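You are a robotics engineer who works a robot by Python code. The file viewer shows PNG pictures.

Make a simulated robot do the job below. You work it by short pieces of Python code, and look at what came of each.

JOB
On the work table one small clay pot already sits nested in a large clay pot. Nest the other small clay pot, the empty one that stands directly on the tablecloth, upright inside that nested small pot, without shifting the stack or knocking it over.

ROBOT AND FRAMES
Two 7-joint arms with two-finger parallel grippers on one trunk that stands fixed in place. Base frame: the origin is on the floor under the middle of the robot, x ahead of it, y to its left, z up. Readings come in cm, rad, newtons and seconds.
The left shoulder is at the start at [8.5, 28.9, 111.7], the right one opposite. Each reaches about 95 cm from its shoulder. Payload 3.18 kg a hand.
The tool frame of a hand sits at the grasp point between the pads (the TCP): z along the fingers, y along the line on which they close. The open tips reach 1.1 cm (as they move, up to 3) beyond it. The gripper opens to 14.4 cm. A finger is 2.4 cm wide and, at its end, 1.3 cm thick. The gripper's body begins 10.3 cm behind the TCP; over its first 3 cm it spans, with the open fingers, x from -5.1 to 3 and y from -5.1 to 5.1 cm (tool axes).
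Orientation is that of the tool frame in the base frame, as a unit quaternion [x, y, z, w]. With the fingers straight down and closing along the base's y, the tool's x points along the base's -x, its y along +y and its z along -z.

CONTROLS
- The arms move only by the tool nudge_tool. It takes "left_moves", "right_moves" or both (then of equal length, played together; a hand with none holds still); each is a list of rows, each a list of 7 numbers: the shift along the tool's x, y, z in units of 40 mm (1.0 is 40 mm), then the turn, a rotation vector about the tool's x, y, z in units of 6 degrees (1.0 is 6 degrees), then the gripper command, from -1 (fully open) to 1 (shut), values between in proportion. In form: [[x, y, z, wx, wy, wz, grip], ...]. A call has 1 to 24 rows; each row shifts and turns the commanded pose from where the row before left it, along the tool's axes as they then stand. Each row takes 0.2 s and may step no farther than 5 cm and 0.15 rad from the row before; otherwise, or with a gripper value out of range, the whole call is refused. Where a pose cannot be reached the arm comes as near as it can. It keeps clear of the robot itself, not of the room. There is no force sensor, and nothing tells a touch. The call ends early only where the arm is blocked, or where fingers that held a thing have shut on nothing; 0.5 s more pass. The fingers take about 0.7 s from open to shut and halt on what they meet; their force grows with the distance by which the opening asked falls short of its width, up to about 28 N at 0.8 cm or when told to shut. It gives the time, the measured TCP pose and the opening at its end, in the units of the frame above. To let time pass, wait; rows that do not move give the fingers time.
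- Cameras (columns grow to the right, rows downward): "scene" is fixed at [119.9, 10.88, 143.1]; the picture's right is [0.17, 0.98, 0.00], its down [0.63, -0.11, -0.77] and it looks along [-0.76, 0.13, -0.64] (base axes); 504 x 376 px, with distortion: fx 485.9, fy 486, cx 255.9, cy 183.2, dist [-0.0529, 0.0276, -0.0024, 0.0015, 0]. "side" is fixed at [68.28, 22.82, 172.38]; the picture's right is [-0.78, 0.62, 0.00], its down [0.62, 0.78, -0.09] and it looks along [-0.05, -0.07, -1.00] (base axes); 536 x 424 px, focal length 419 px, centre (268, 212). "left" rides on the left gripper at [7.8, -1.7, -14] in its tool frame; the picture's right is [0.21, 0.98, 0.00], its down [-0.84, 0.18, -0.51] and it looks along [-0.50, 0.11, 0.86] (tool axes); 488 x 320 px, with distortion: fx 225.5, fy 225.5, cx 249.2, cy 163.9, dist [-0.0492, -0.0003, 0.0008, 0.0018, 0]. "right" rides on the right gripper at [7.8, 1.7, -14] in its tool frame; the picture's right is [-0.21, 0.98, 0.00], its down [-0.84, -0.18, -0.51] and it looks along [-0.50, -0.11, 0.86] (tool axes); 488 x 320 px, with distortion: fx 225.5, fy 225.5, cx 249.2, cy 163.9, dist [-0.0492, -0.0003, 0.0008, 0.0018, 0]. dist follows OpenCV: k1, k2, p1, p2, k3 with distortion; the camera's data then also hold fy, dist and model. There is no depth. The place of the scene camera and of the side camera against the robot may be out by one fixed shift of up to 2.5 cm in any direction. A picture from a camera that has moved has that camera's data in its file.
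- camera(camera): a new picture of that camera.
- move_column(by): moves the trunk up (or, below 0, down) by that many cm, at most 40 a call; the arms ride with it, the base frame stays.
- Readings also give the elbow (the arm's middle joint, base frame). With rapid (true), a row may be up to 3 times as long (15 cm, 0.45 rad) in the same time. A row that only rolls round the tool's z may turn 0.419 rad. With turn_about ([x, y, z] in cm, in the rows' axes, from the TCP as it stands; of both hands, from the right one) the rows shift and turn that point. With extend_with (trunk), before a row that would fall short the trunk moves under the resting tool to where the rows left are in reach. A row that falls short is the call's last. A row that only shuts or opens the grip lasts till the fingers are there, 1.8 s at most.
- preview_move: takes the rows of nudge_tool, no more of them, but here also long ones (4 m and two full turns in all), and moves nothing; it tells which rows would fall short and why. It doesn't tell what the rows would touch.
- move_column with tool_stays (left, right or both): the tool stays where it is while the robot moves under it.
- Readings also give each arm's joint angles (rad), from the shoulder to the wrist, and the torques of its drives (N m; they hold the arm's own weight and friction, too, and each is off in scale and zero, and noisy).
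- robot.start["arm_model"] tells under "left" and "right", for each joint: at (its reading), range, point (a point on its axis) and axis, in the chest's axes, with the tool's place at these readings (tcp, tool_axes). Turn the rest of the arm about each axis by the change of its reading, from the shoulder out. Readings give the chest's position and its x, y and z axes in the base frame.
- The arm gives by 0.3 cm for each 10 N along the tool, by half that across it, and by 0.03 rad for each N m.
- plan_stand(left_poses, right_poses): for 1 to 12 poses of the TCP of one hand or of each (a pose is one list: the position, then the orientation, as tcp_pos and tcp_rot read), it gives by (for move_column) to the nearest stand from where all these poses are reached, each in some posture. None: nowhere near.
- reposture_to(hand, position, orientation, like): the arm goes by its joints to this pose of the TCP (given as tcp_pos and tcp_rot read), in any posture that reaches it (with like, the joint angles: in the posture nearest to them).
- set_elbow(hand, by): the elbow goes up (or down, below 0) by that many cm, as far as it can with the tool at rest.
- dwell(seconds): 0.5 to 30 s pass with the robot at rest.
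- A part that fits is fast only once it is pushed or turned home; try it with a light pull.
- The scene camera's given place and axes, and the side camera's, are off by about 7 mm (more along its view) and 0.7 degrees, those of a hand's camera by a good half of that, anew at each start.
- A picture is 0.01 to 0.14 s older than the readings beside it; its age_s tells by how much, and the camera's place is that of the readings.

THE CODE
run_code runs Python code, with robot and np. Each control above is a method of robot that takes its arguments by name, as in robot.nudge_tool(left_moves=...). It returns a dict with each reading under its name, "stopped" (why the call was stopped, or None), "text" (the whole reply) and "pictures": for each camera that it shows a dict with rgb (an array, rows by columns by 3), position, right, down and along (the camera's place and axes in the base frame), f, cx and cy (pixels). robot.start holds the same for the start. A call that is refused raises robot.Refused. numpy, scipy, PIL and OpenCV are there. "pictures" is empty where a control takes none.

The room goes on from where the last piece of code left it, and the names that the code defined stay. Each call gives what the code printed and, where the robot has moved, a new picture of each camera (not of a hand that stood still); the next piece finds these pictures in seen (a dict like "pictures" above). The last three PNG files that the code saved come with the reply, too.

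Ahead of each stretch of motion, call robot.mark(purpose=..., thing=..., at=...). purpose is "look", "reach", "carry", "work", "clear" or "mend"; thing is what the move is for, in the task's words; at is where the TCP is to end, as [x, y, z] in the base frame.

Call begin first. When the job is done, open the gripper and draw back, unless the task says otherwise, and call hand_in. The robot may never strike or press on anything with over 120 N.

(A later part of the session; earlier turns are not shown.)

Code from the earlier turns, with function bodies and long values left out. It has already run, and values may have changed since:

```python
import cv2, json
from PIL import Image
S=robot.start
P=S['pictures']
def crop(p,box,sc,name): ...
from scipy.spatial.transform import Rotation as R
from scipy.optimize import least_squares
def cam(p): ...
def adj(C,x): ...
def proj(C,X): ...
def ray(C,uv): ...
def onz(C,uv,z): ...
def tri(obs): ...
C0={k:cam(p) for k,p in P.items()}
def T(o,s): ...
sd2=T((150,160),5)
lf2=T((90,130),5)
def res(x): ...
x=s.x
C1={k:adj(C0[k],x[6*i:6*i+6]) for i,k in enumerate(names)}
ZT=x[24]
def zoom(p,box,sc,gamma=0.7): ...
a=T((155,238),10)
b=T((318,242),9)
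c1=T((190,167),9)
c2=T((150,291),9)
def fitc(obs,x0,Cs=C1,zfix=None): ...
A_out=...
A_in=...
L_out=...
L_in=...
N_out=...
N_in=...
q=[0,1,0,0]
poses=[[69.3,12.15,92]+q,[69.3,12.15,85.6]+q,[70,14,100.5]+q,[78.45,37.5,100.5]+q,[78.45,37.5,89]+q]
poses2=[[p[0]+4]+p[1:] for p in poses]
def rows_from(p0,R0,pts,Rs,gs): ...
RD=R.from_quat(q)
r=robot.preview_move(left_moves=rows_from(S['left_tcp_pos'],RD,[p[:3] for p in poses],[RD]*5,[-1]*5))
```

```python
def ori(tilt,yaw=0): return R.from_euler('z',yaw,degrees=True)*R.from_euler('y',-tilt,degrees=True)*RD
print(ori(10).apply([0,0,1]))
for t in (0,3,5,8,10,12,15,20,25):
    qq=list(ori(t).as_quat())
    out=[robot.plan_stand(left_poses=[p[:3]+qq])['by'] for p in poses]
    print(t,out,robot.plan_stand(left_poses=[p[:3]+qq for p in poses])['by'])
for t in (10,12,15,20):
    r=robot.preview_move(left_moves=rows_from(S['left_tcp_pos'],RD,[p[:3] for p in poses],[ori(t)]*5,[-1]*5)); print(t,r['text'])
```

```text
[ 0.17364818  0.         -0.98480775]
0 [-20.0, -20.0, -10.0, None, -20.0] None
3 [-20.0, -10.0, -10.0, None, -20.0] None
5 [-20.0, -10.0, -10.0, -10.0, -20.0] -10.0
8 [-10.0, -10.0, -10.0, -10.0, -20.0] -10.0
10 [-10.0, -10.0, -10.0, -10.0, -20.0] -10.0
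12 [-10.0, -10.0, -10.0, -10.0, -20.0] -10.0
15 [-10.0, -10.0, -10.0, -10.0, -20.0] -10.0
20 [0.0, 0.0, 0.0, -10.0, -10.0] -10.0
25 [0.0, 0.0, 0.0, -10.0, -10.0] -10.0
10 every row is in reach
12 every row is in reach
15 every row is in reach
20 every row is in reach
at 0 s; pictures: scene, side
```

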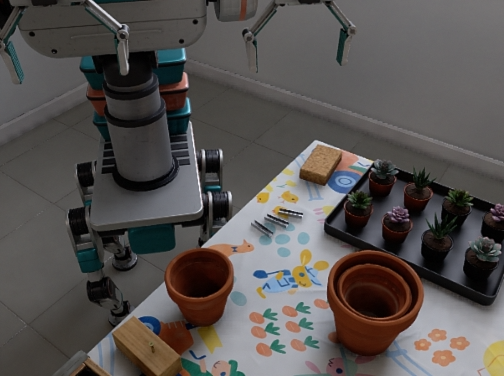

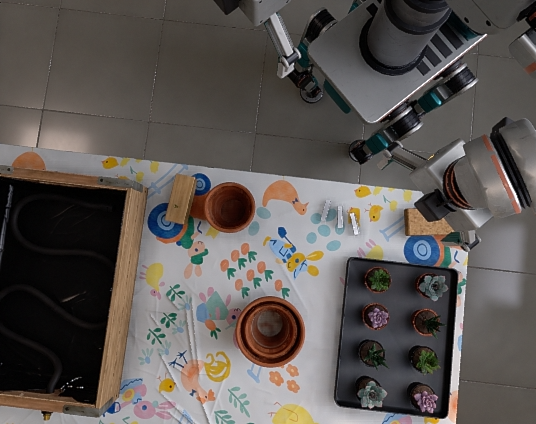

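```python
A=np.array([69.3,12.15]); N=np.array([78.45,37.5])
def rz(C,uv,cen,zs): return [round(float(np.hypot(*(onz(C,uv,z)[0,:2]-cen))),2) for z in zs]
zs=[75.3,76,77,78,79,80,81,81.5,82,82.5,83,83.5,84]
print(zs)
for p in [(105,460),(125,535),(150,590),(190,630),(225,655),(240,690),(270,745),(300,795),(330,710),(430,722),(783,440),(772,500),(755,535),(724,590),(712,640),(695,700),(678,755)]:
    print(p,rz(C1['scene'],a(*p),A,zs))
def circ(cen,z,r,n=90):
    t=np.linspace(0,2*np.pi,n); return np.c_[cen[0]+r*np.cos(t),cen[1]+r*np.sin(t),np.full(n,z)]
def over(p,C,box,sc,curves,gamma=0.7):
    im=zoom(p,box,sc,gamma).copy()
    for X,col in curves:
        uv=(proj(C,X)-np.array(box[:2]))*sc
        for u in uv: cv2.circle(im,(int(u[0]),int(u[1])),1,col,-1)
    return im
G=(0,255,0);B=(0,255,255)
cvs=[(circ(A,84.26,5.39),G),(circ(A,84.26,4.61),G),(circ(A,82.4,5.2),B),(circ(A,75.2,3.55),B),(circ(N,86.83,6.99),G),(circ(N,85.5,5.42),B),(circ(N,75.2,4.38),B)]
Image.fromarray(over(P['scene'],C1['scene'],(155,238,245,334),10,cvs)).save('a.png')
Image.fromarray(over(P['left'],C1['left'],(100,140,290,275),6,cvs)).save('b.png')
Image.fromarray(over(P['right'],C1['right'],(300,115,488,225),6,cvs)).save('c.png')
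```

```text
[75.3, 76, 77, 78, 79, 80, 81, 81.5, 82, 82.5, 83, 83.5, 84]
(105, 460) [8.73, 8.28, 7.68, 7.12, 6.61, 6.18, 5.84, 5.71, 5.61, 5.53, 5.49, 5.47, 5.49]
(125, 535) [7.37, 7.0, 6.51, 6.09, 5.76, 5.52, 5.4, 5.38, 5.4, 5.44, 5.51, 5.62, 5.74]
(150, 590) [6.35, 6.05, 5.67, 5.39, 5.21, 5.15, 5.21, 5.29, 5.39, 5.52, 5.67, 5.85, 6.05]
(190, 630) [5.34, 5.09, 4.82, 4.67, 4.64, 4.75, 4.97, 5.12, 5.3, 5.49, 5.71, 5.95, 6.2]
(225, 655) [4.57, 4.38, 4.2, 4.15, 4.25, 4.48, 4.81, 5.02, 5.24, 5.49, 5.74, 6.02, 6.3]
(240, 690) [4.16, 4.05, 4.01, 4.11, 4.34, 4.68, 5.11, 5.35, 5.61, 5.88, 6.16, 6.45, 6.75]
(270, 745) [3.67, 3.72, 3.92, 4.24, 4.65, 5.13, 5.68, 5.96, 6.26, 6.56, 6.87, 7.18, 7.5]
(300, 795) [3.54, 3.75, 4.14, 4.61, 5.14, 5.71, 6.31, 6.62, 6.94, 7.25, 7.58, 7.9, 8.23]
(330, 710) [2.6, 2.6, 2.77, 3.11, 3.58, 4.13, 4.73, 5.05, 5.37, 5.7, 6.03, 6.37, 6.71]
(430, 722) [1.02, 1.3, 1.87, 2.53, 3.23, 3.93, 4.65, 5.01, 5.37, 5.73, 6.1, 6.46, 6.82]
(783, 440) [7.39, 7.0, 6.5, 6.06, 5.7, 5.44, 5.3, 5.27, 5.27, 5.31, 5.37, 5.47, 5.59]
(772, 500) [6.33, 6.01, 5.62, 5.32, 5.12, 5.04, 5.09, 5.16, 5.25, 5.38, 5.53, 5.7, 5.9]
(755, 535) [5.64, 5.36, 5.04, 4.83, 4.74, 4.78, 4.94, 5.06, 5.21, 5.39, 5.58, 5.8, 6.04]
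(724, 590) [4.57, 4.38, 4.21, 4.18, 4.28, 4.52, 4.86, 5.07, 5.29, 5.54, 5.8, 6.07, 6.35]
(712, 640) [4.0, 3.93, 3.95, 4.11, 4.39, 4.77, 5.23, 5.49, 5.76, 6.04, 6.33, 6.62, 6.93]
(695, 700) [3.59, 3.69, 3.94, 4.3, 4.75, 5.27, 5.83, 6.12, 6.42, 6.73, 7.04, 7.36, 7.68]
(678, 755) [3.56, 3.81, 4.23, 4.73, 5.28, 5.87, 6.48, 6.79, 7.11, 7.43, 7.75, 8.08, 8.41]
at 0 s; pictures: a.png, b.png, c.png
```

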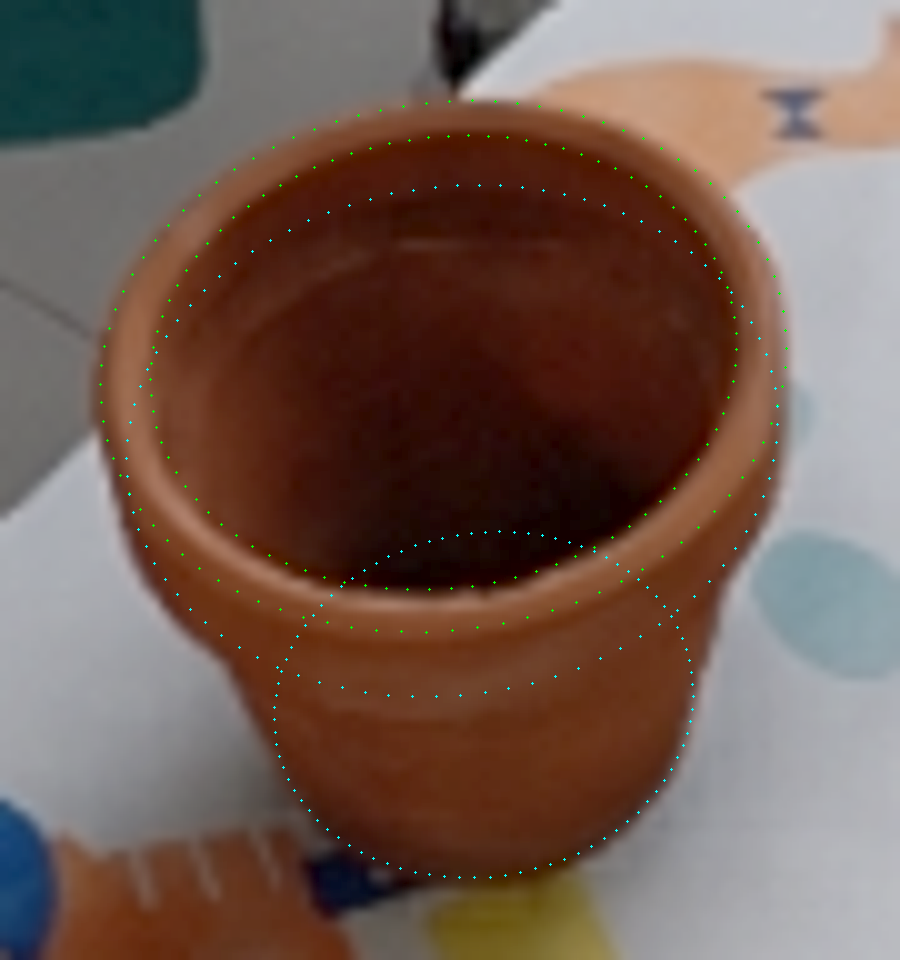

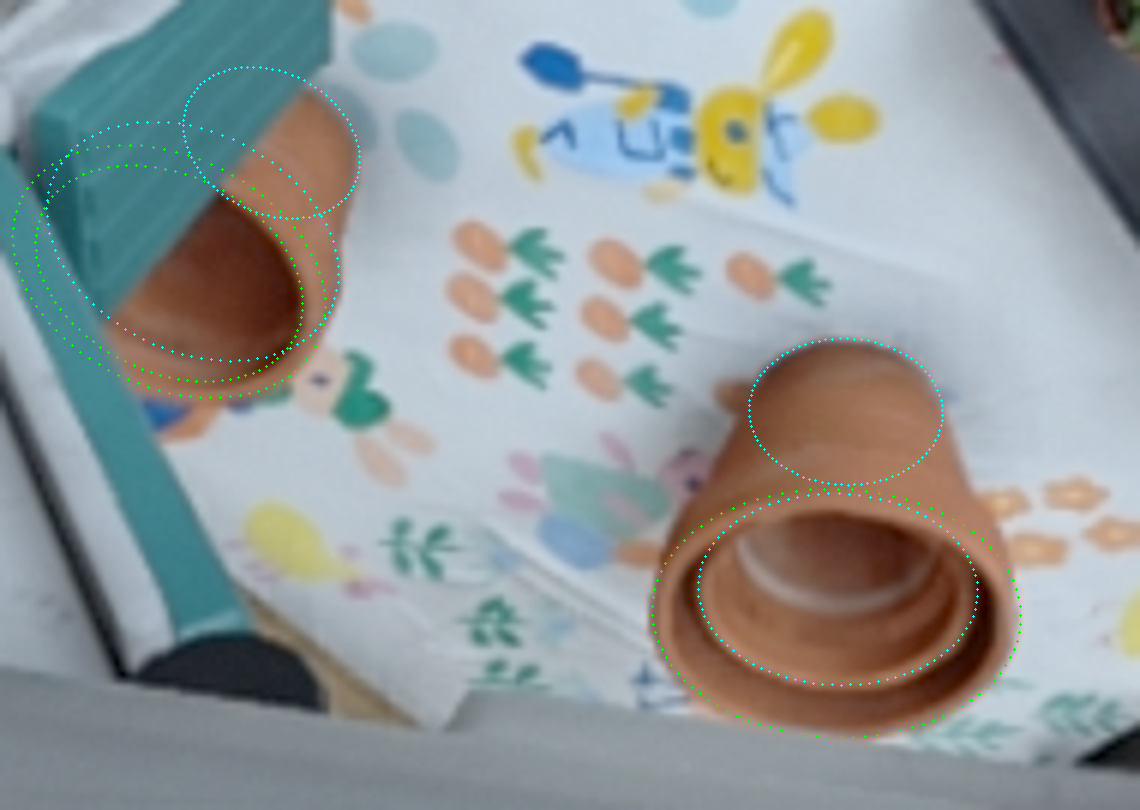

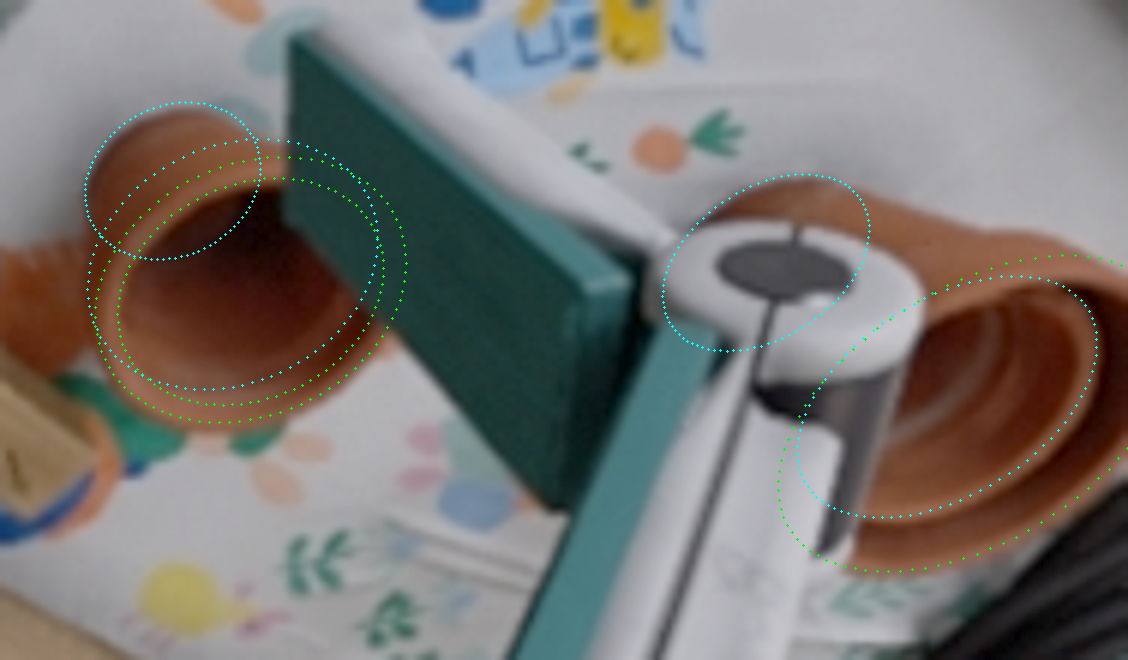

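```python
Image.fromarray(np.hstack([zoom(P['right'],(55,145,175,320),5),zoom(P['right'],(340,110,460,285),5)])).save('a.png')
Image.fromarray(zoom(P['scene'],(235,0,365,80),10)).save('b.png')
Image.fromarray(np.hstack([zoom(P['left'],(50,110,170,285),5),zoom(P['left'],(320,135,440,310),5)])).save('c.png')
```

```text
at 0 s; pictures: a.png, b.png, c.png
```

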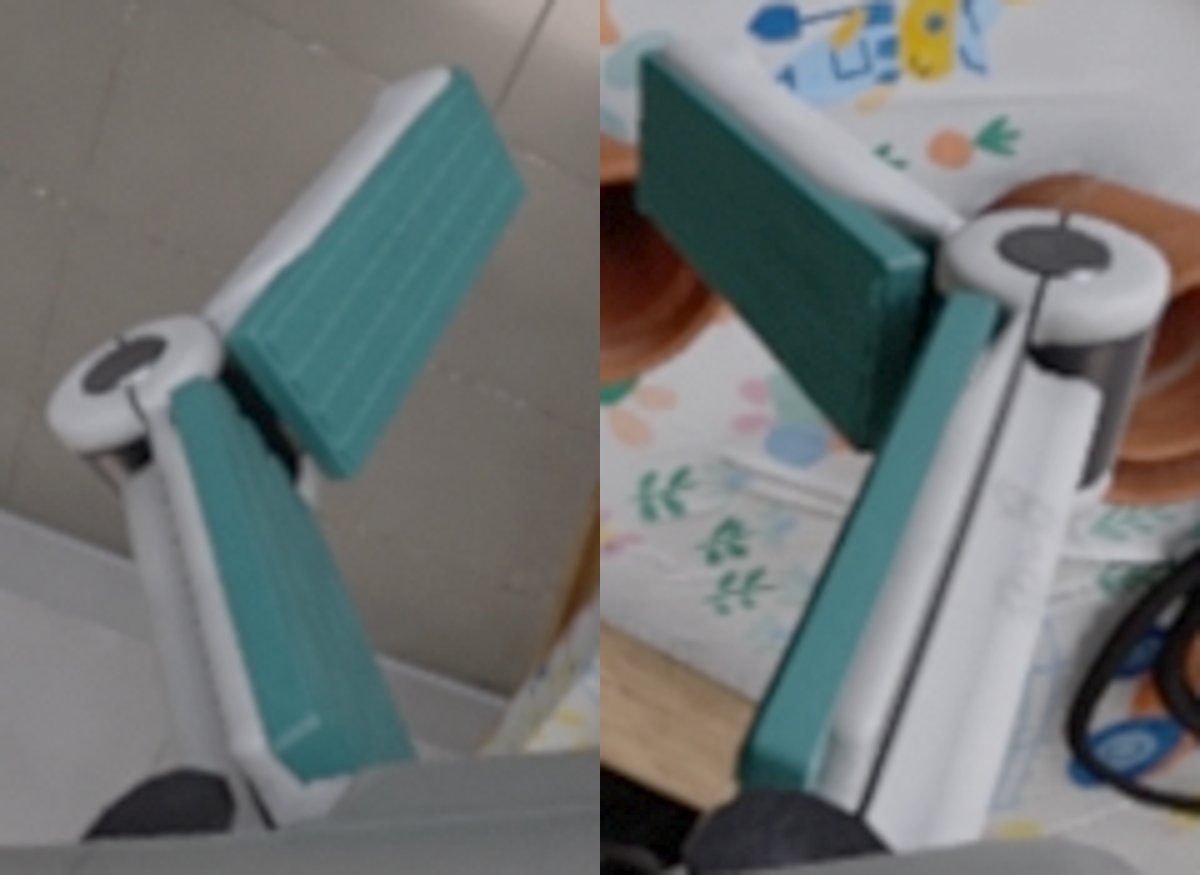

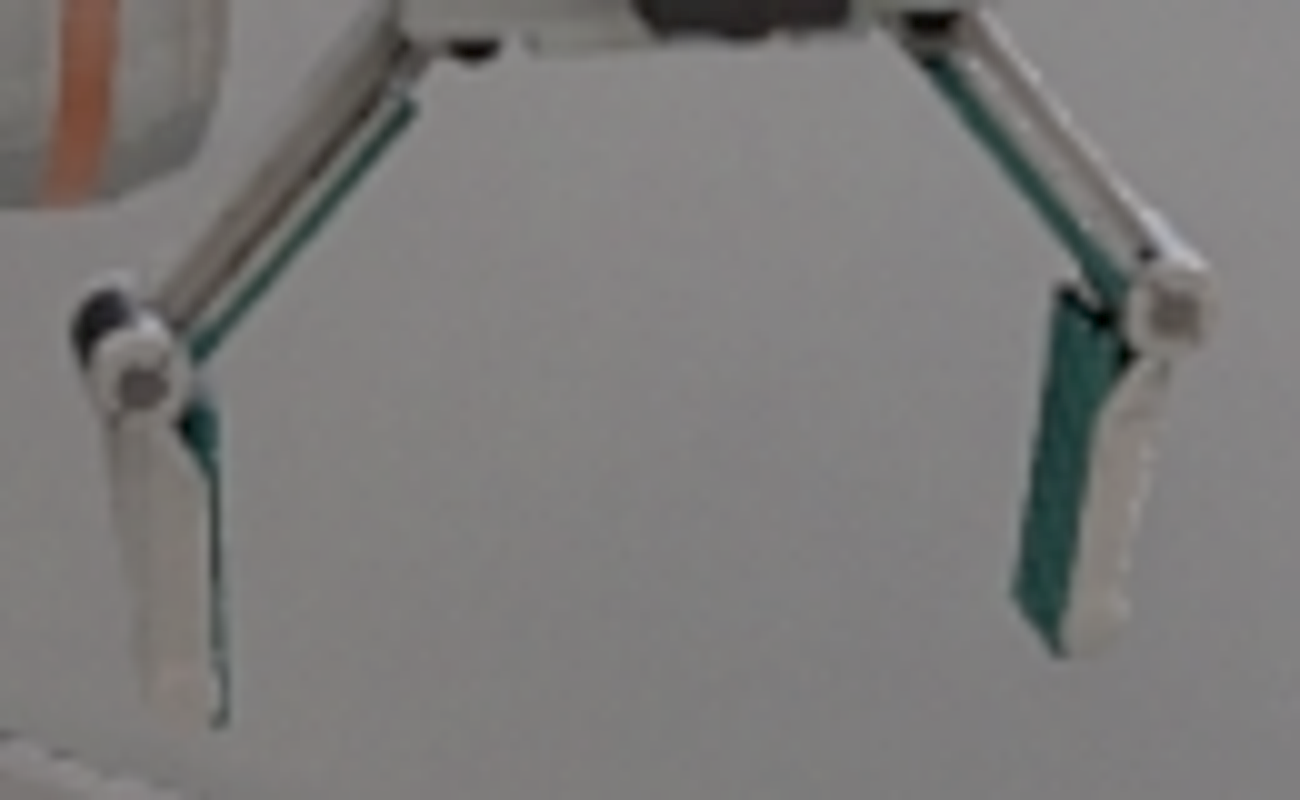

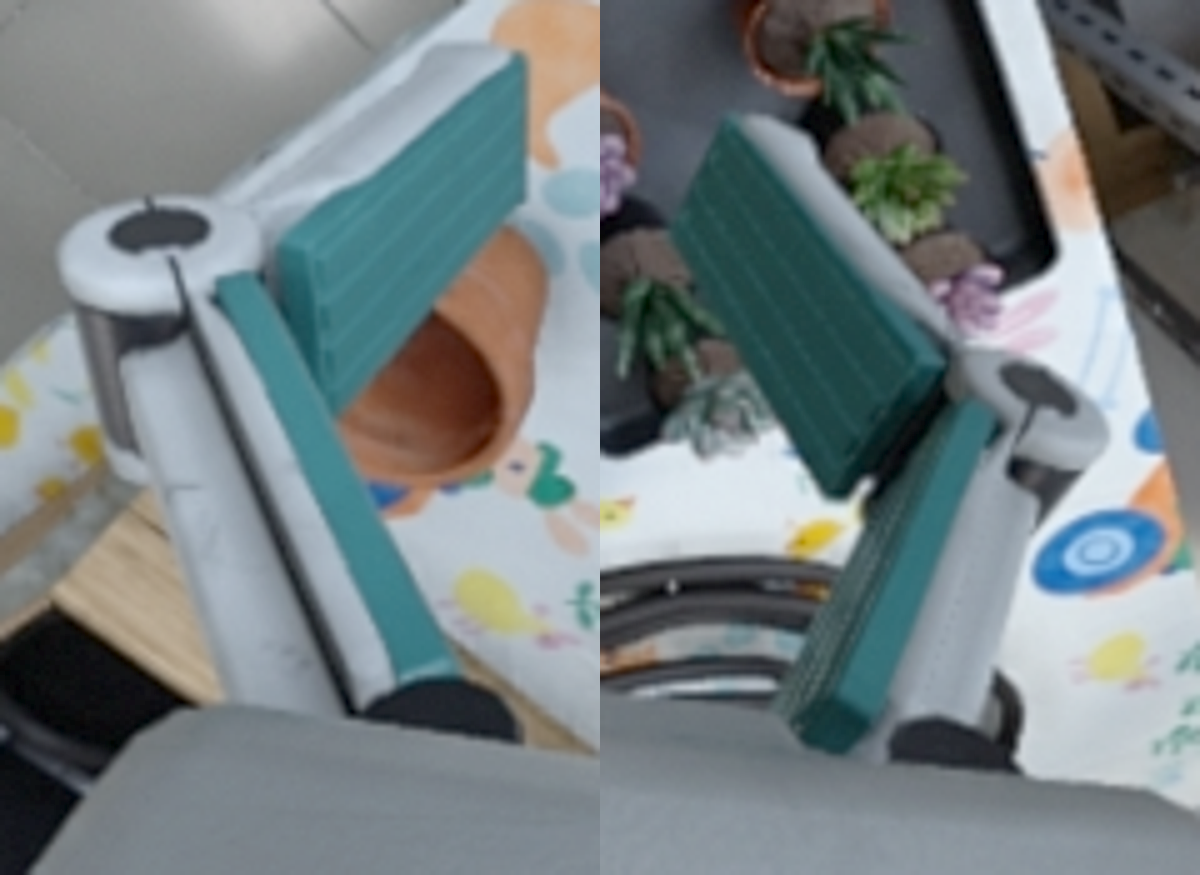

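```python
def ontool(C,uv,tp,tq,xt):
    Rt=R.from_quat(tq); c=Rt.inv().apply(C['c']-np.array(tp)); d=Rt.inv().apply(ray(C,uv))[0]
    return np.round(c+d*(xt-c[0])/d[0],2)
tp,tq=S['left_tcp_pos'],S['left_tcp_rot']
l1=T((50,110),5); l2=T((200,135),5); s1=T((235,0),10)
for n,uv,xt in [('tip1',l1(524,55),1.15),('tip1b',l1(526,198),-1.15),('tip2',l2(728,116),1.15),('tip2b',l2(670,238),-1.15),('kn1',l1(158,230),1.5),('kn2',l2(1038,388),1.5),('base1',l1(440,730),1.5),('base2',l2(950,760),1.5)]:
    print(n,ontool(C1['left'],uv,tp,tq,xt),ontool(C0['left'],uv,tp,tq,xt))
for n,uv,xt in [('tip1',s1(227,727),-1.15),('tip2',s1(1055,658),-1.15),('tip2b',s1(1012,600),1.15),('kn1',s1(143,385),-1.5),('kn2',s1(1175,313),-1.5),('b1',s1(470,35),-1.5),('b2',s1(925,10),-1.5)]:
    print(n,ontool(C1['scene'],uv,tp,tq,xt),ontool(C0['scene'],uv,tp,tq,xt))
```

```text
tip1 [ 1.15 -7.18  0.88] [ 1.15 -7.    0.86]
tip1b [-1.15 -7.15  0.87] [-1.15 -6.97  0.9 ]
tip2 [1.15 7.2  0.79] [1.15 7.27 0.89]
tip2b [-1.15  7.18  0.74] [-1.15  7.27  0.86]
kn1 [ 1.5  -8.36 -5.34] [ 1.5  -8.14 -5.3 ]
kn2 [ 1.5   8.22 -5.4 ] [ 1.5   8.28 -5.28]
base1 [ 1.5  -3.85 -9.92] [ 1.5  -3.71 -9.8 ]
base2 [ 1.5   4.51 -9.9 ] [ 1.5   4.57 -9.76]
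tip1 [-1.15 -7.23  1.21] [-1.15 -8.6   2.14]
tip2 [-1.15  7.34  1.16] [-1.15  5.95  2.11]
tip2b [1.15 7.29 1.14] [1.15 5.89 2.1 ]
kn1 [-1.5  -8.69 -5.07] [ -1.5  -10.05  -4.15]
kn2 [-1.5   8.57 -5.08] [-1.5   7.19 -4.14]
b1 [ -1.5   -3.54 -10.36] [-1.5  -4.89 -9.44]
b2 [ -1.5    3.77 -10.33] [-1.5   2.41 -9.4 ]
at 0 s; pictures: none, as the robot has not moved
```

```python
from scipy.spatial.transform import Slerp
from math import comb
def bez(ctrl,n):
    ctrl=np.array(ctrl,float); m=len(ctrl)-1; t=np.linspace(0,1,600)
    X=sum(comb(m,i)*((1-t)**(m-i)*t**i)[:,None]*ctrl[i] for i in range(m+1))
    L=np.r_[0,np.cumsum(np.linalg.norm(np.diff(X,axis=0),axis=1))]
    u=np.arange(1,n+1)/n; e=(1-np.cos(np.pi*u))/2
    return np.array([np.interp(e*L[-1],L,X[:,j]) for j in range(3)]).T,e
def gw(w): return 1-2*w/14.4
RG=ori(14); zt=RG.apply([0,0,1])
grasp=np.array([68.93,12.15,85.58]); pre=grasp-5.5*zt
p0=np.array(S['left_tcp_pos'])
pts,e=bez([p0,p0+[10,-6,-1],pre-9*zt,pre],15)
sl=Slerp([0,1],R.concatenate([RD,RG]))
rows=rows_from(p0,RD,pts,[sl(min(1,v*1.15)) for v in e],[gw(14.4-1.2*min(1,v*1.5)) for v in e])
pv=robot.preview_move(left_moves=rows); print(pv['text'], np.round([4*np.linalg.norm(r[:3]) for r in rows],1))
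if 'every row' in pv['text']:
    robot.mark(purpose='reach',thing='the empty small clay pot on the tablecloth',at=[float(v) for v in grasp])
    r=robot.nudge_tool(left_moves=rows); print(r['text'],pre)
```

```text
every row is in reach [0.4 1.2 1.9 2.6 3.1 3.5 3.7 3.8 3.7 3.5 3.1 2.6 1.9 1.2 0.4]
time_s: 3.5
left_tcp_pos: [67.76, 12.17, 90.8]
left_tcp_rot: [0.0, 0.993, -0.001, 0.122]
left_width: 13.25
left_joint angles: [1.78, 0.405, -1.531, 1.487, 1.963, -1.831, 1.662]
left_joint torques: [26.21, 0.47, 7.87, 0.07, -0.44, 0.16, -0.18]
left_elbow: [43.17, 40.24, 113.05]
right_tcp_pos: [49.53, -3.57, 110.89]
right_tcp_rot: [0.0, 1.0, -0.001, 0.001]
right_width: 14.35
right_joint angles: [2.328, 0.26, -1.634, 1.574, -1.684, 2.037, -2.503]
right_joint torques: [21.52, 1.43, 9.04, -4.27, -0.07, -0.04, 0.24]
right_elbow: [38.54, -35.18, 131.39]
left joints allow a turn about the tool's z of: [4.887, -1.396]
trunk travel left (down, up): [-20.0, 16.9]
chest position: [6.68, 0.03, 111.98]
chest axes: [[0.9854, 0.0, -0.1701], [0.0, 1.0, 0.0001], [0.1701, -0.0001, 0.9854]] [67.59942957 12.15       90.91662649]
at 4 s; pictures: scene, left, side
```

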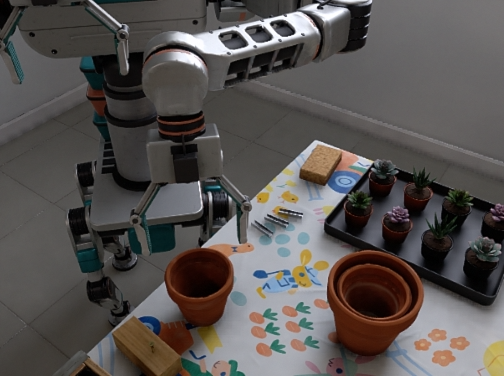

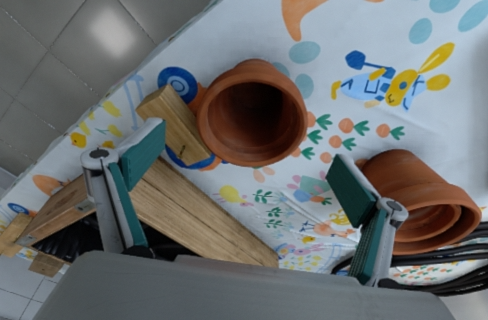

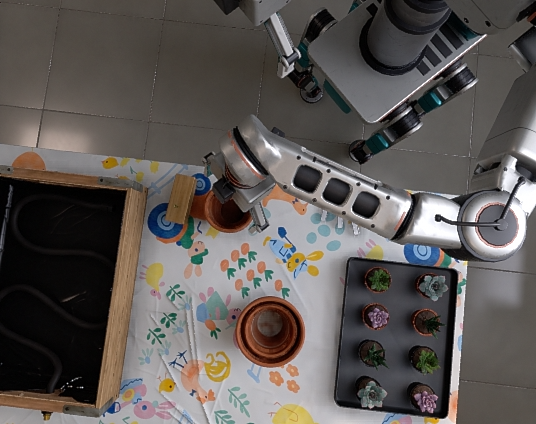

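```python
P1=dict(seen); r1=r
xl=x[12:18].copy()
def handcam(p,tq):
    Rr=R.from_quat(tq)*RD.inv()
    return adj(cam(p),np.r_[Rr.apply(xl[:3]),Rr.apply(xl[3:])])
def tipz(w): return 1.05+np.sqrt(7.32**2-(4.95-(14.4-w)/2)**2)-5.39
def tips(r):
    Rt=R.from_quat(r['left_tcp_rot']); w=r['left_width']
    return np.array([np.array(r['left_tcp_pos'])+Rt.apply([xx,s*w/2,tipz(w)]) for s in(-1,1) for xx in np.linspace(-1.15,1.15,9)])
CL=handcam(P1['left'],r['left_tcp_rot'])
cv=cvs+[(tips(r),(255,0,0))]
Image.fromarray(over(P1['left'],CL,(130,40,370,200),6,cv)).save('a.png')
Image.fromarray(over(P1['scene'],C1['scene'],(120,195,265,334),8,cv)).save('b.png')
Image.fromarray(over(P1['left'],CL,(340,130,488,270),7,cv)).save('c.png')
```

```text
at 4 s; pictures: a.png, b.png, c.png
```

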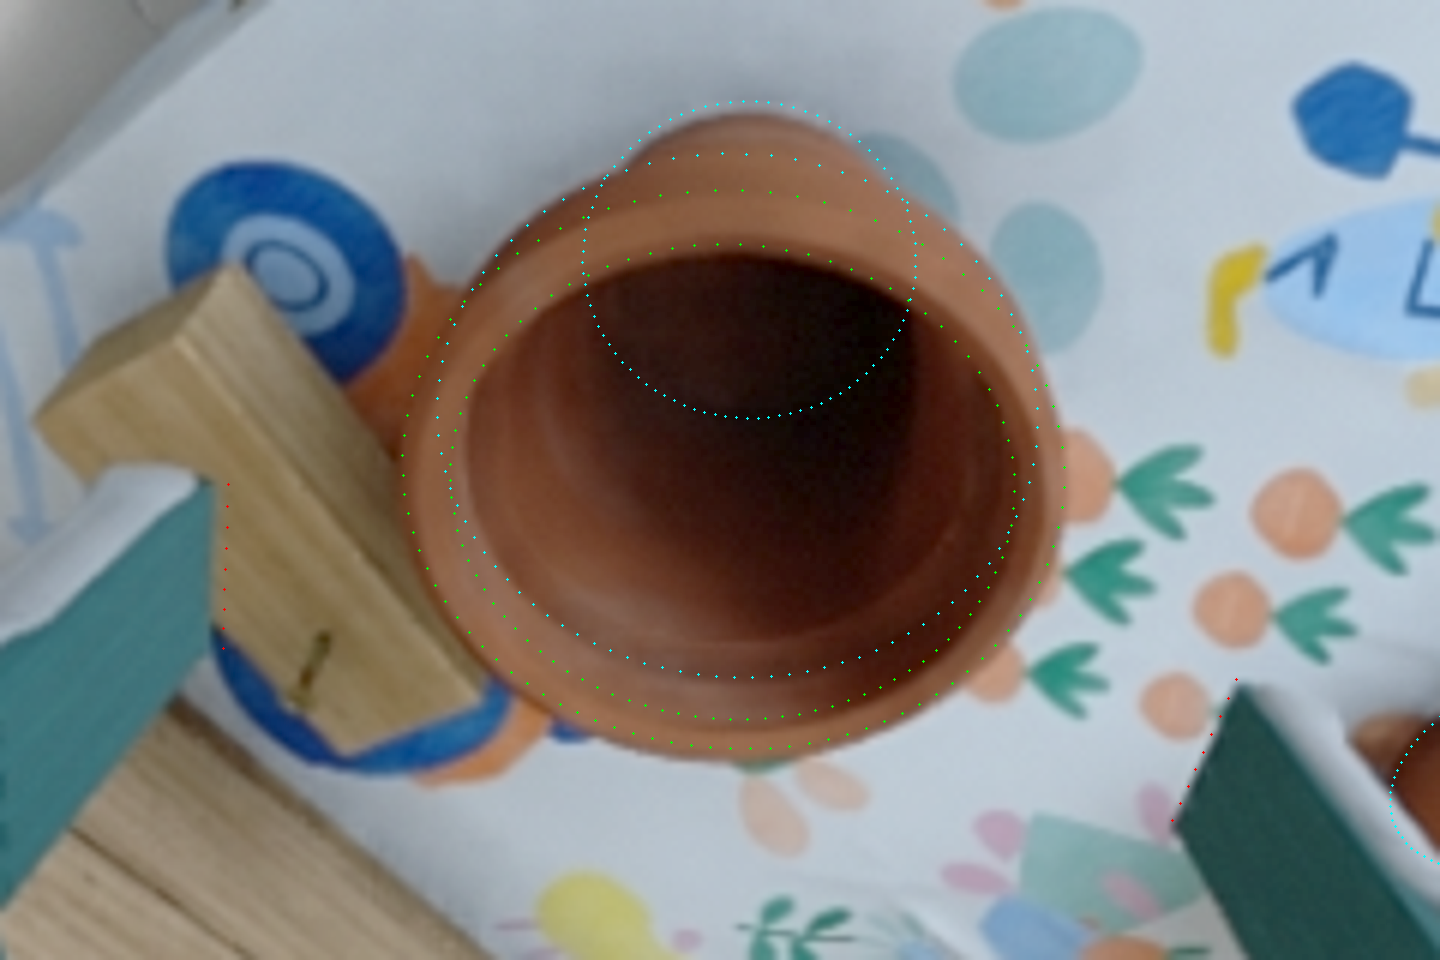

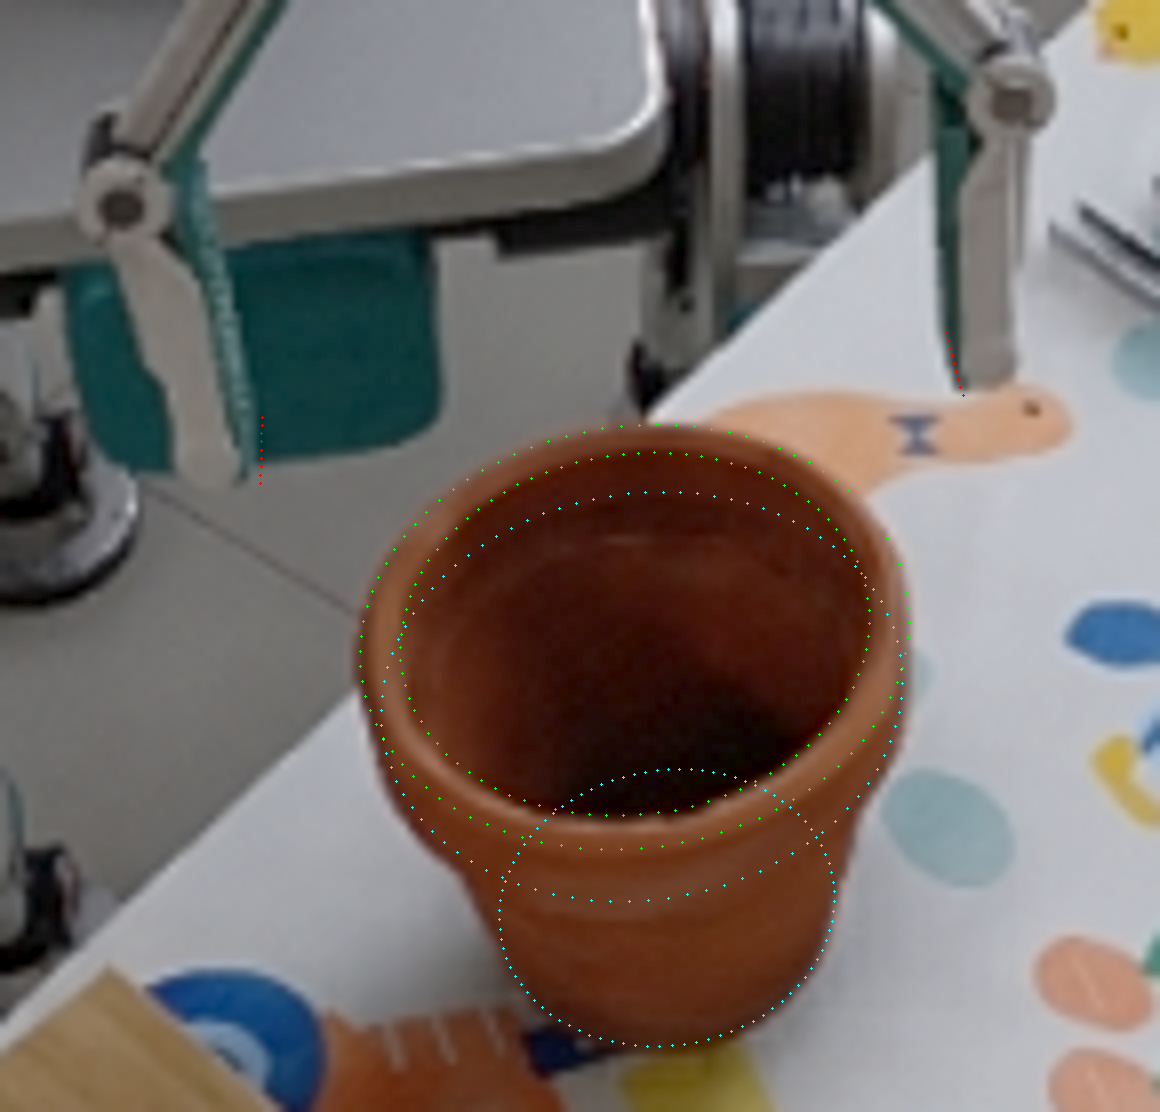

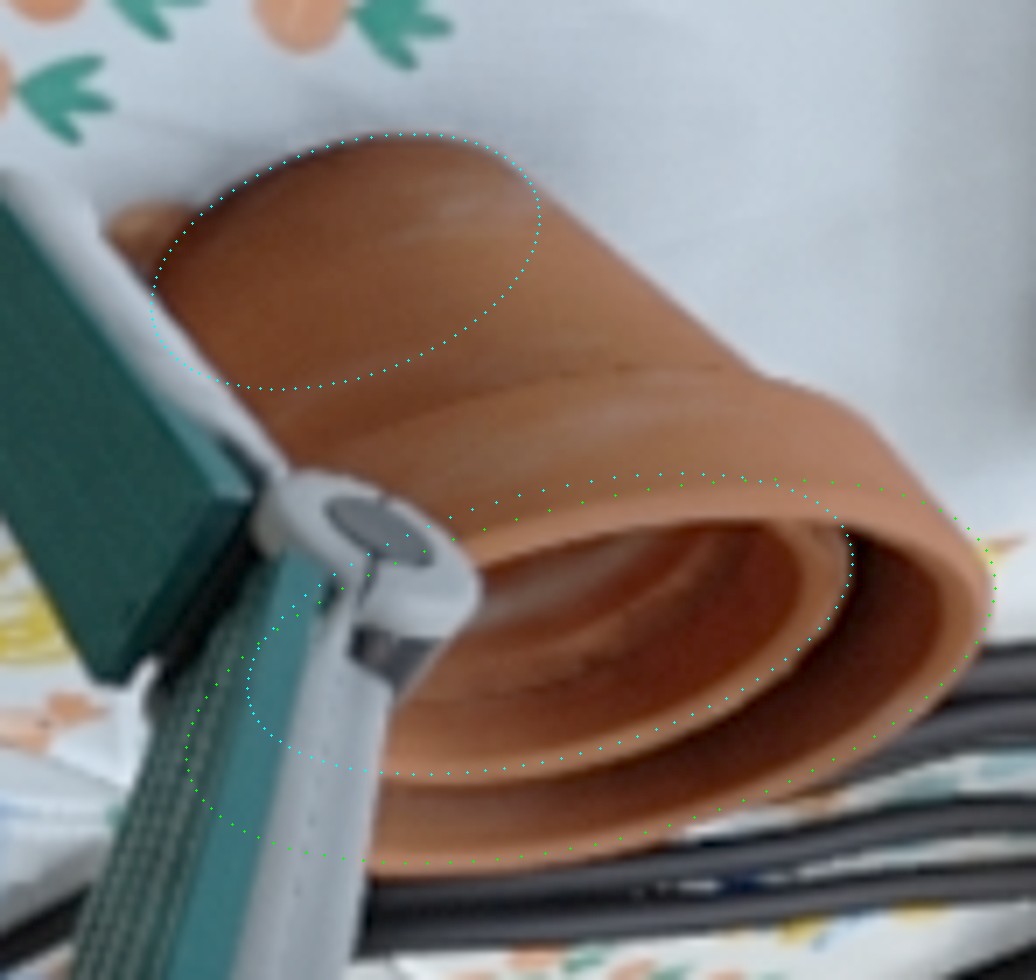

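```python
h=T((130,40),6)
Cs=dict(C1); Cs['h']=CL
print(fitc(dict(h=[h(*p) for p in [(400,490),(425,600),(500,690),(620,748),(750,760),(880,730),(1000,640),(1065,490)]],scene=A_out['scene']),[69,12,84,5],Cs))
grasp=np.array([69.08,12.17,85.62])
p0=np.array(r['left_tcp_pos']); R0=R.from_quat(r['left_tcp_rot'])
pts,e=bez([p0,grasp],6)
rows=rows_from(p0,RG,pts,[RG]*6,[gw(13.2)]*4+[gw(12.7),gw(12.2)])
rows+=[[0,0,0,0,0,0,gw(11.2)],[0,0,0,0,0,0,1.0],[0,0,0,0,0,0,1.0]]
robot.mark(purpose='reach',thing='the empty small clay pot on the tablecloth',at=[float(v) for v in grasp])
r=robot.nudge_tool(left_moves=rows); print(r['text'])
```

```text
(array([69.5 , 12.09, 84.45,  5.39]), 0.078)
time_s: 6.9
left_tcp_pos: [69.22, 12.19, 85.66]
left_tcp_rot: [0.0, 0.992, -0.002, 0.124]
left_width: 0.0
left_joint angles: [1.688, 0.387, -1.536, 1.431, 1.841, -1.745, 1.593]
left_joint torques: [26.79, 0.32, 7.98, 0.6, -0.29, 0.12, -0.25]
left_elbow: [43.51, 39.83, 109.97]
right_tcp_pos: [49.54, -3.57, 110.88]
right_tcp_rot: [0.001, 1.0, -0.001, 0.001]
right_width: 14.35
right_joint angles: [2.328, 0.26, -1.635, 1.574, -1.684, 2.037, -2.503]
right_joint torques: [22.52, 1.99, 9.49, -4.29, -0.01, -0.1, 0.22]
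right_elbow: [38.54, -35.18, 131.39]
left joints allow a turn about the tool's z of: [4.712, -1.396]
trunk travel left (down, up): [-20.0, 16.9]
chest position: [6.68, 0.04, 111.98]
chest axes: [[0.9854, 0.0, -0.1702], [0.0, 1.0, 0.0], [0.1702, 0.0, 0.9854]]
at 7 s; pictures: scene, left, side
```

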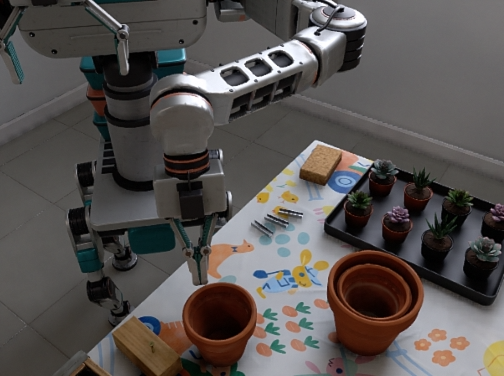

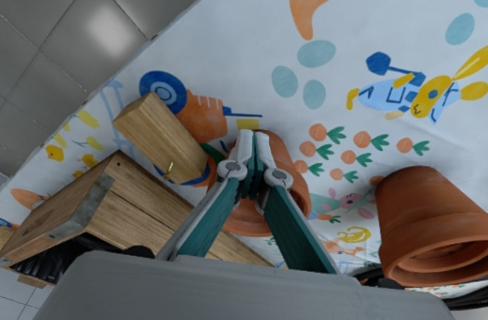

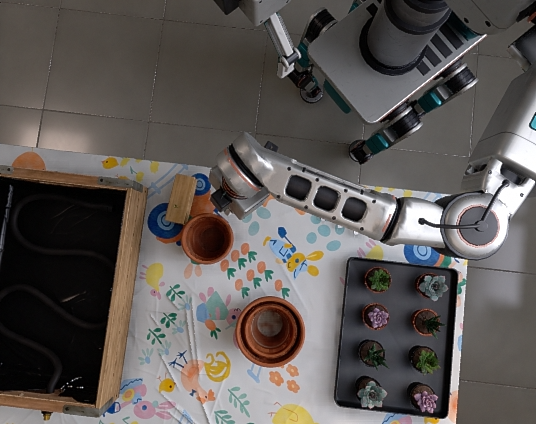

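```python
P2=dict(seen); r2=r
CL2=handcam(P2['left'],r['left_tcp_rot'])
cv=cvs[:1]+cvs[4:]+[(tips(r),(255,0,0))]
Image.fromarray(over(P2['left'],CL2,(150,110,350,280),7,cv)).save('a.png')
Image.fromarray(over(P2['scene'],C1['scene'],(140,205,280,376),7,cv)).save('b.png')
Image.fromarray(np.hstack([zoom(P['side'],(150,165,260,275),7),zoom(P2['side'],(150,165,260,275),7)])).save('c.png')
print(tipz(0),tipz(10.8))
```

```text
2.625622728801784 2.2675638475916378
at 7 s; pictures: a.png, b.png, c.png
```

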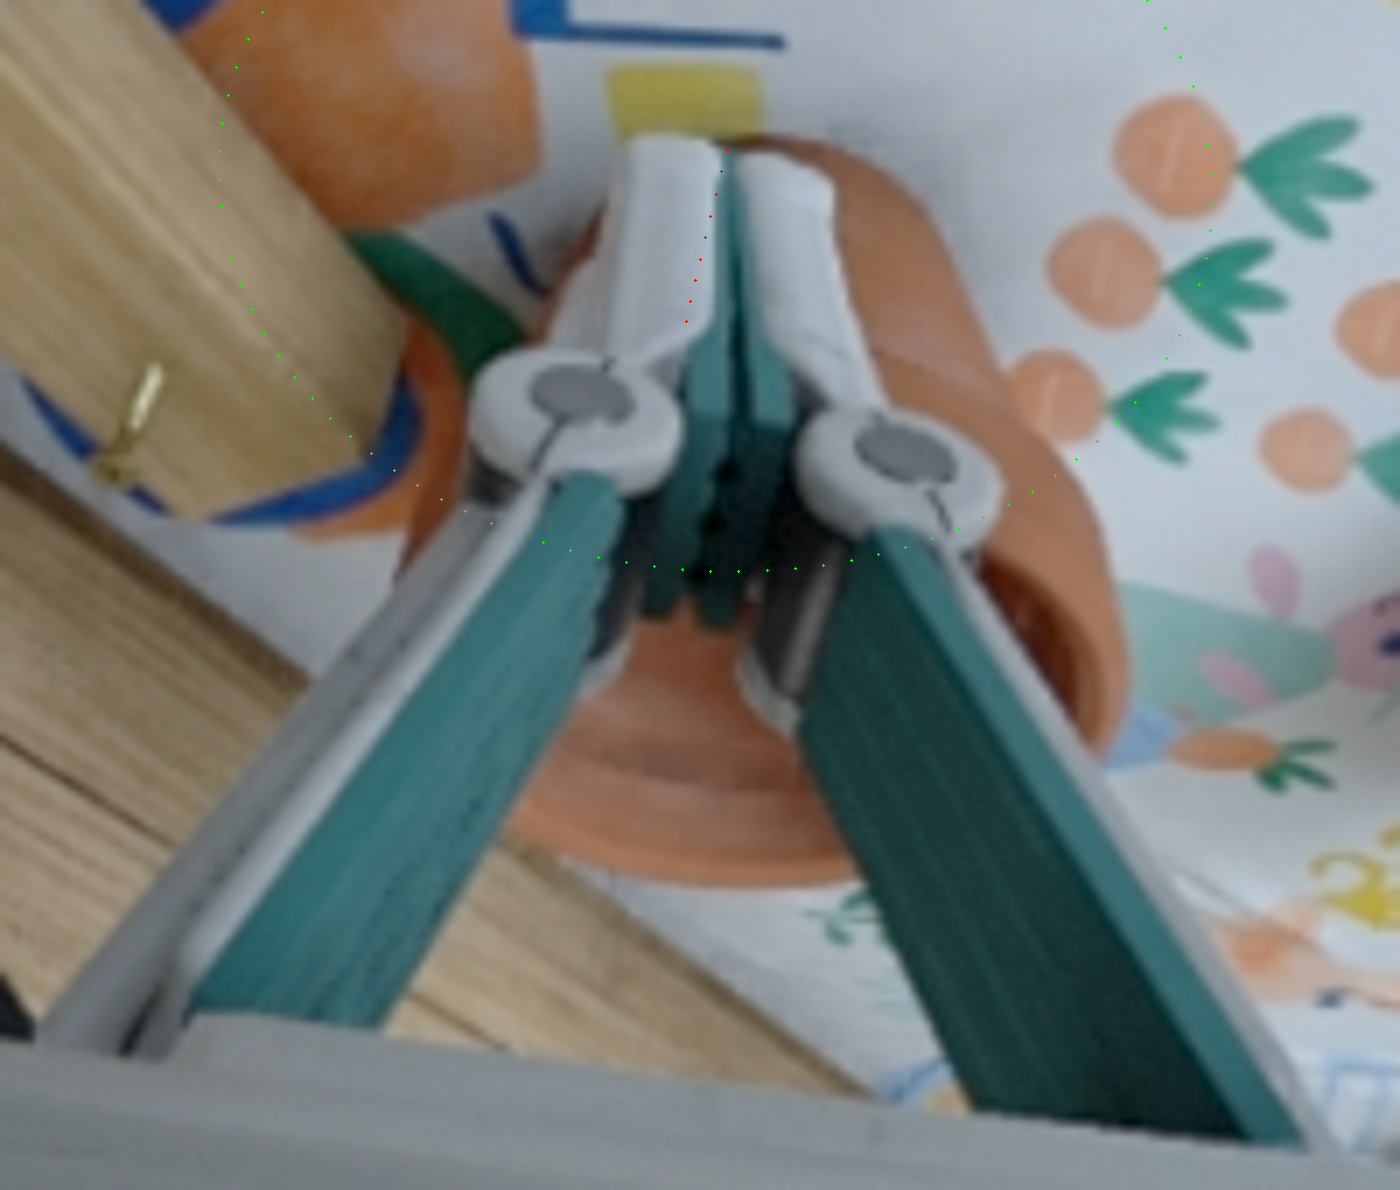

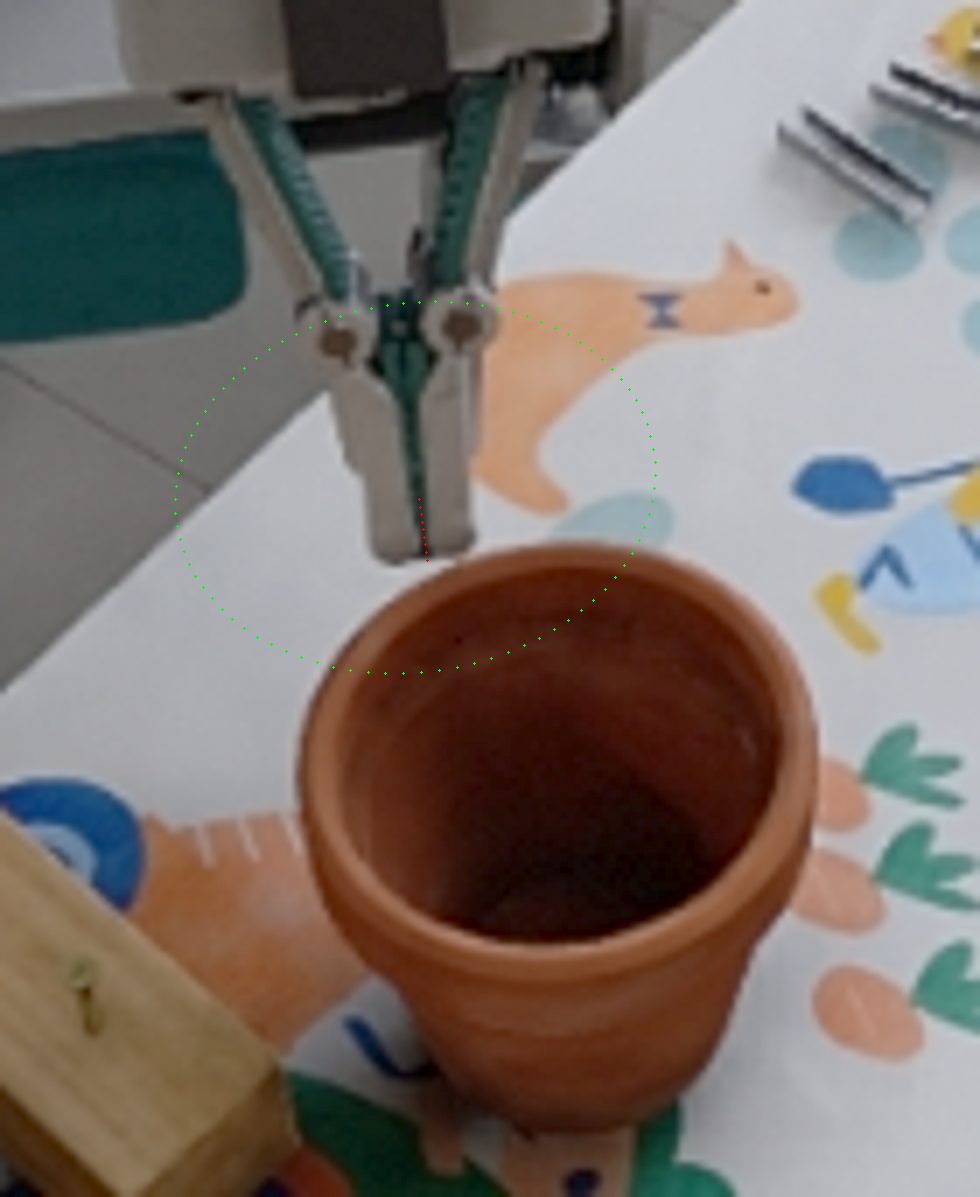

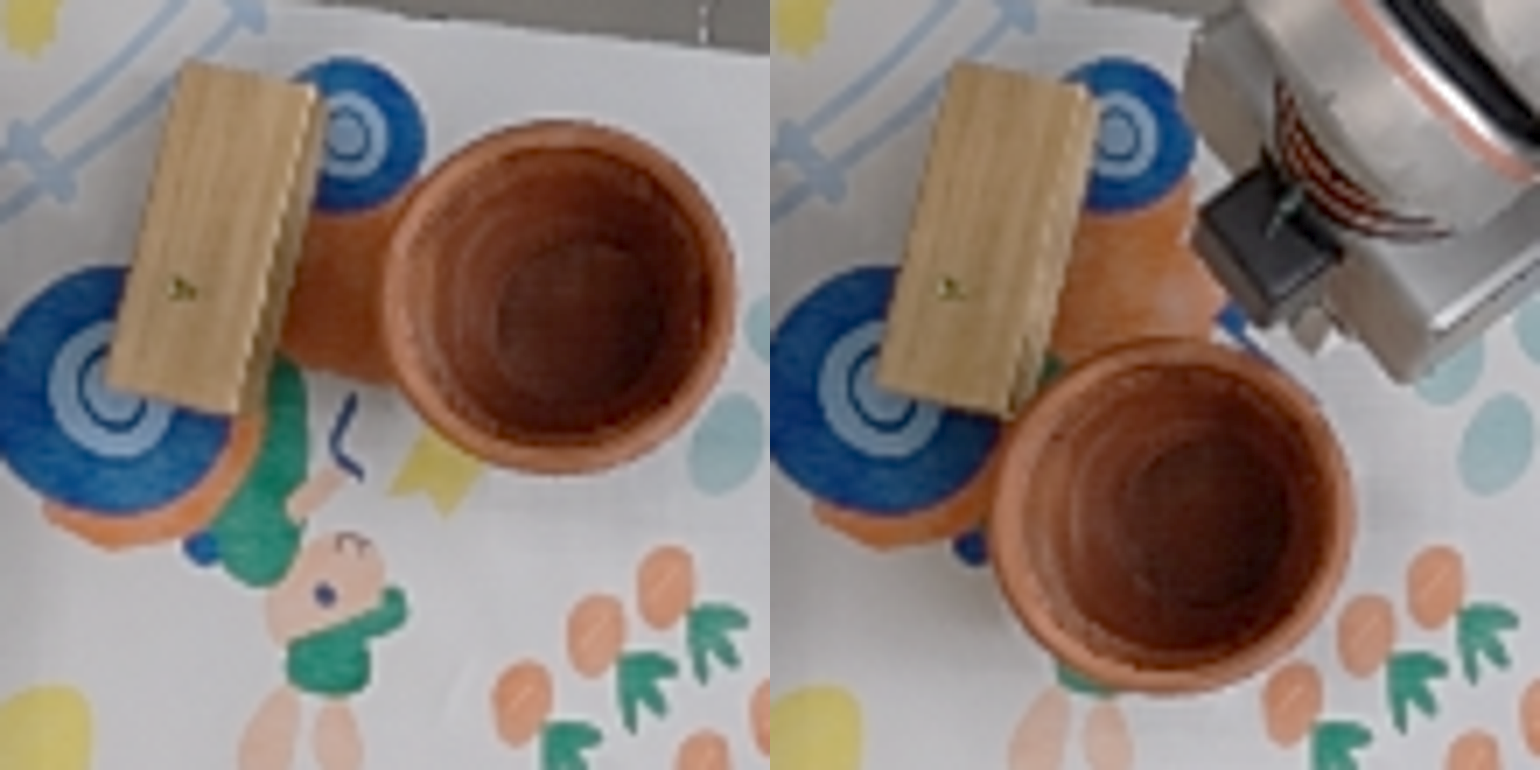

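```python
print(r2['stopped'])
s2=T((140,205),7); d2=T((40,165),7); h2=T((150,110),7); h3=T((340,130),7)
Cs['h2']=CL2
o=dict(scene=[s2(*p) for p in [(298,790),(315,700),(380,615),(470,562),(580,542),(690,565),(770,630),(815,740)]],
 side=[d2(*p) for p in [(1175,337),(1355,515),(1172,693),(992,515),(1300,388),(1300,642),(1045,642)]])
print(fitc(o,[77,14,84,5],Cs))
o['h2']=[h2(*p) for p in [(520,840),(620,878),(740,887),(850,875),(1110,760),(1130,670)]]
print(fitc(o,[77,14,84,5],Cs))
print('base',fitc(dict(scene=[s2(*p) for p in [(450,1085),(500,1120),(570,1135),(640,1120),(700,1070)]],h2=[h2(*p) for p in [(780,133),(860,155),(920,200)]]),[77,14,75,3],Cs,zfix=ZT+.2))
def minr(C,uv,cen):
    d=ray(C,uv)[0]; t=-((C['c'][:2]-cen)@d[:2])/(d[:2]@d[:2]); X=C['c']+t*d; return X
def cone(C,uv1,uv2,cen,zs):
    n=np.cross(ray(C,uv1)[0],ray(C,uv2)[0]); n/=np.linalg.norm(n)
    return round(float(np.degrees(np.arcsin(abs(n[2])))),1),[round(float(abs(n@(np.r_[cen,z]-C['c']))/np.hypot(*n[:2])),2) for z in zs]
print('L body',cone(CL,h3(545,190),h3(755,370),N,[76,83]),'L collar',cone(CL,h3(880,437),h3(965,530),N,[84,86.8]))
print('L body left start',cone(C1['left'],lf2(672,385),lf2(632,460),N,[76,83]),cone(C1['left'],lf2(833,390),lf2(862,460),N,[76,83]))
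print('A body',cone(C1['scene'],a(240,690),a(300,795),A,[76,82]),cone(C1['scene'],a(715,625),a(680,750),A,[76,82]))
print('inner floor N',fitc(dict(side=[c2(*p) for p in [(965,295),(1195,295),(1080,412),(1080,178)]],scene=[b(*p) for p in [(385,628),(440,622),(490,635),(530,665)]]),[78,37,77,3]))
for n,uv,xt in [('padbase',l1(318,262),1.1),('padbase b',l1(333,408),-1.1),('2',l2(912,362),1.1),('2b',l2(828,480),-1.1)]: print(n,ontool(C1['left'],uv,tp,tq,xt))
Image.fromarray(zoom(P1['left'],(190,50,320,175),9,0.5)).save('a.png')
d=np.abs(P2['side']['rgb'].astype(int)-P['side']['rgb']).sum(2); Image.fromarray(np.clip(d*2,0,255).astype(np.uint8)).resize((1072,848)).save('b.png')
```

```text
None
(array([77.11, 14.42, 84.27,  5.41]), 0.055)
(array([77.21, 14.41, 84.53,  5.39]), 0.125)
base (array([77.22, 14.33, 75.  ,  3.52]), 0.021)
L body (11.0, [4.54, 5.9]) L collar (4.7, [6.7, 6.93])
L body left start (13.5, [4.56, 6.24]) (13.4, [4.33, 6.0])
A body (11.9, [3.68, 4.94]) (11.6, [3.67, 4.91])
inner floor N (array([78.64, 37.56, 76.81,  2.88]), 0.052)
padbase [ 1.1  -7.16 -4.84]
padbase b [-1.1  -7.41 -4.45]
2 [ 1.1   7.28 -4.75]
2b [-1.1   7.51 -4.44]
at 7 s; pictures: a.png, b.png
```

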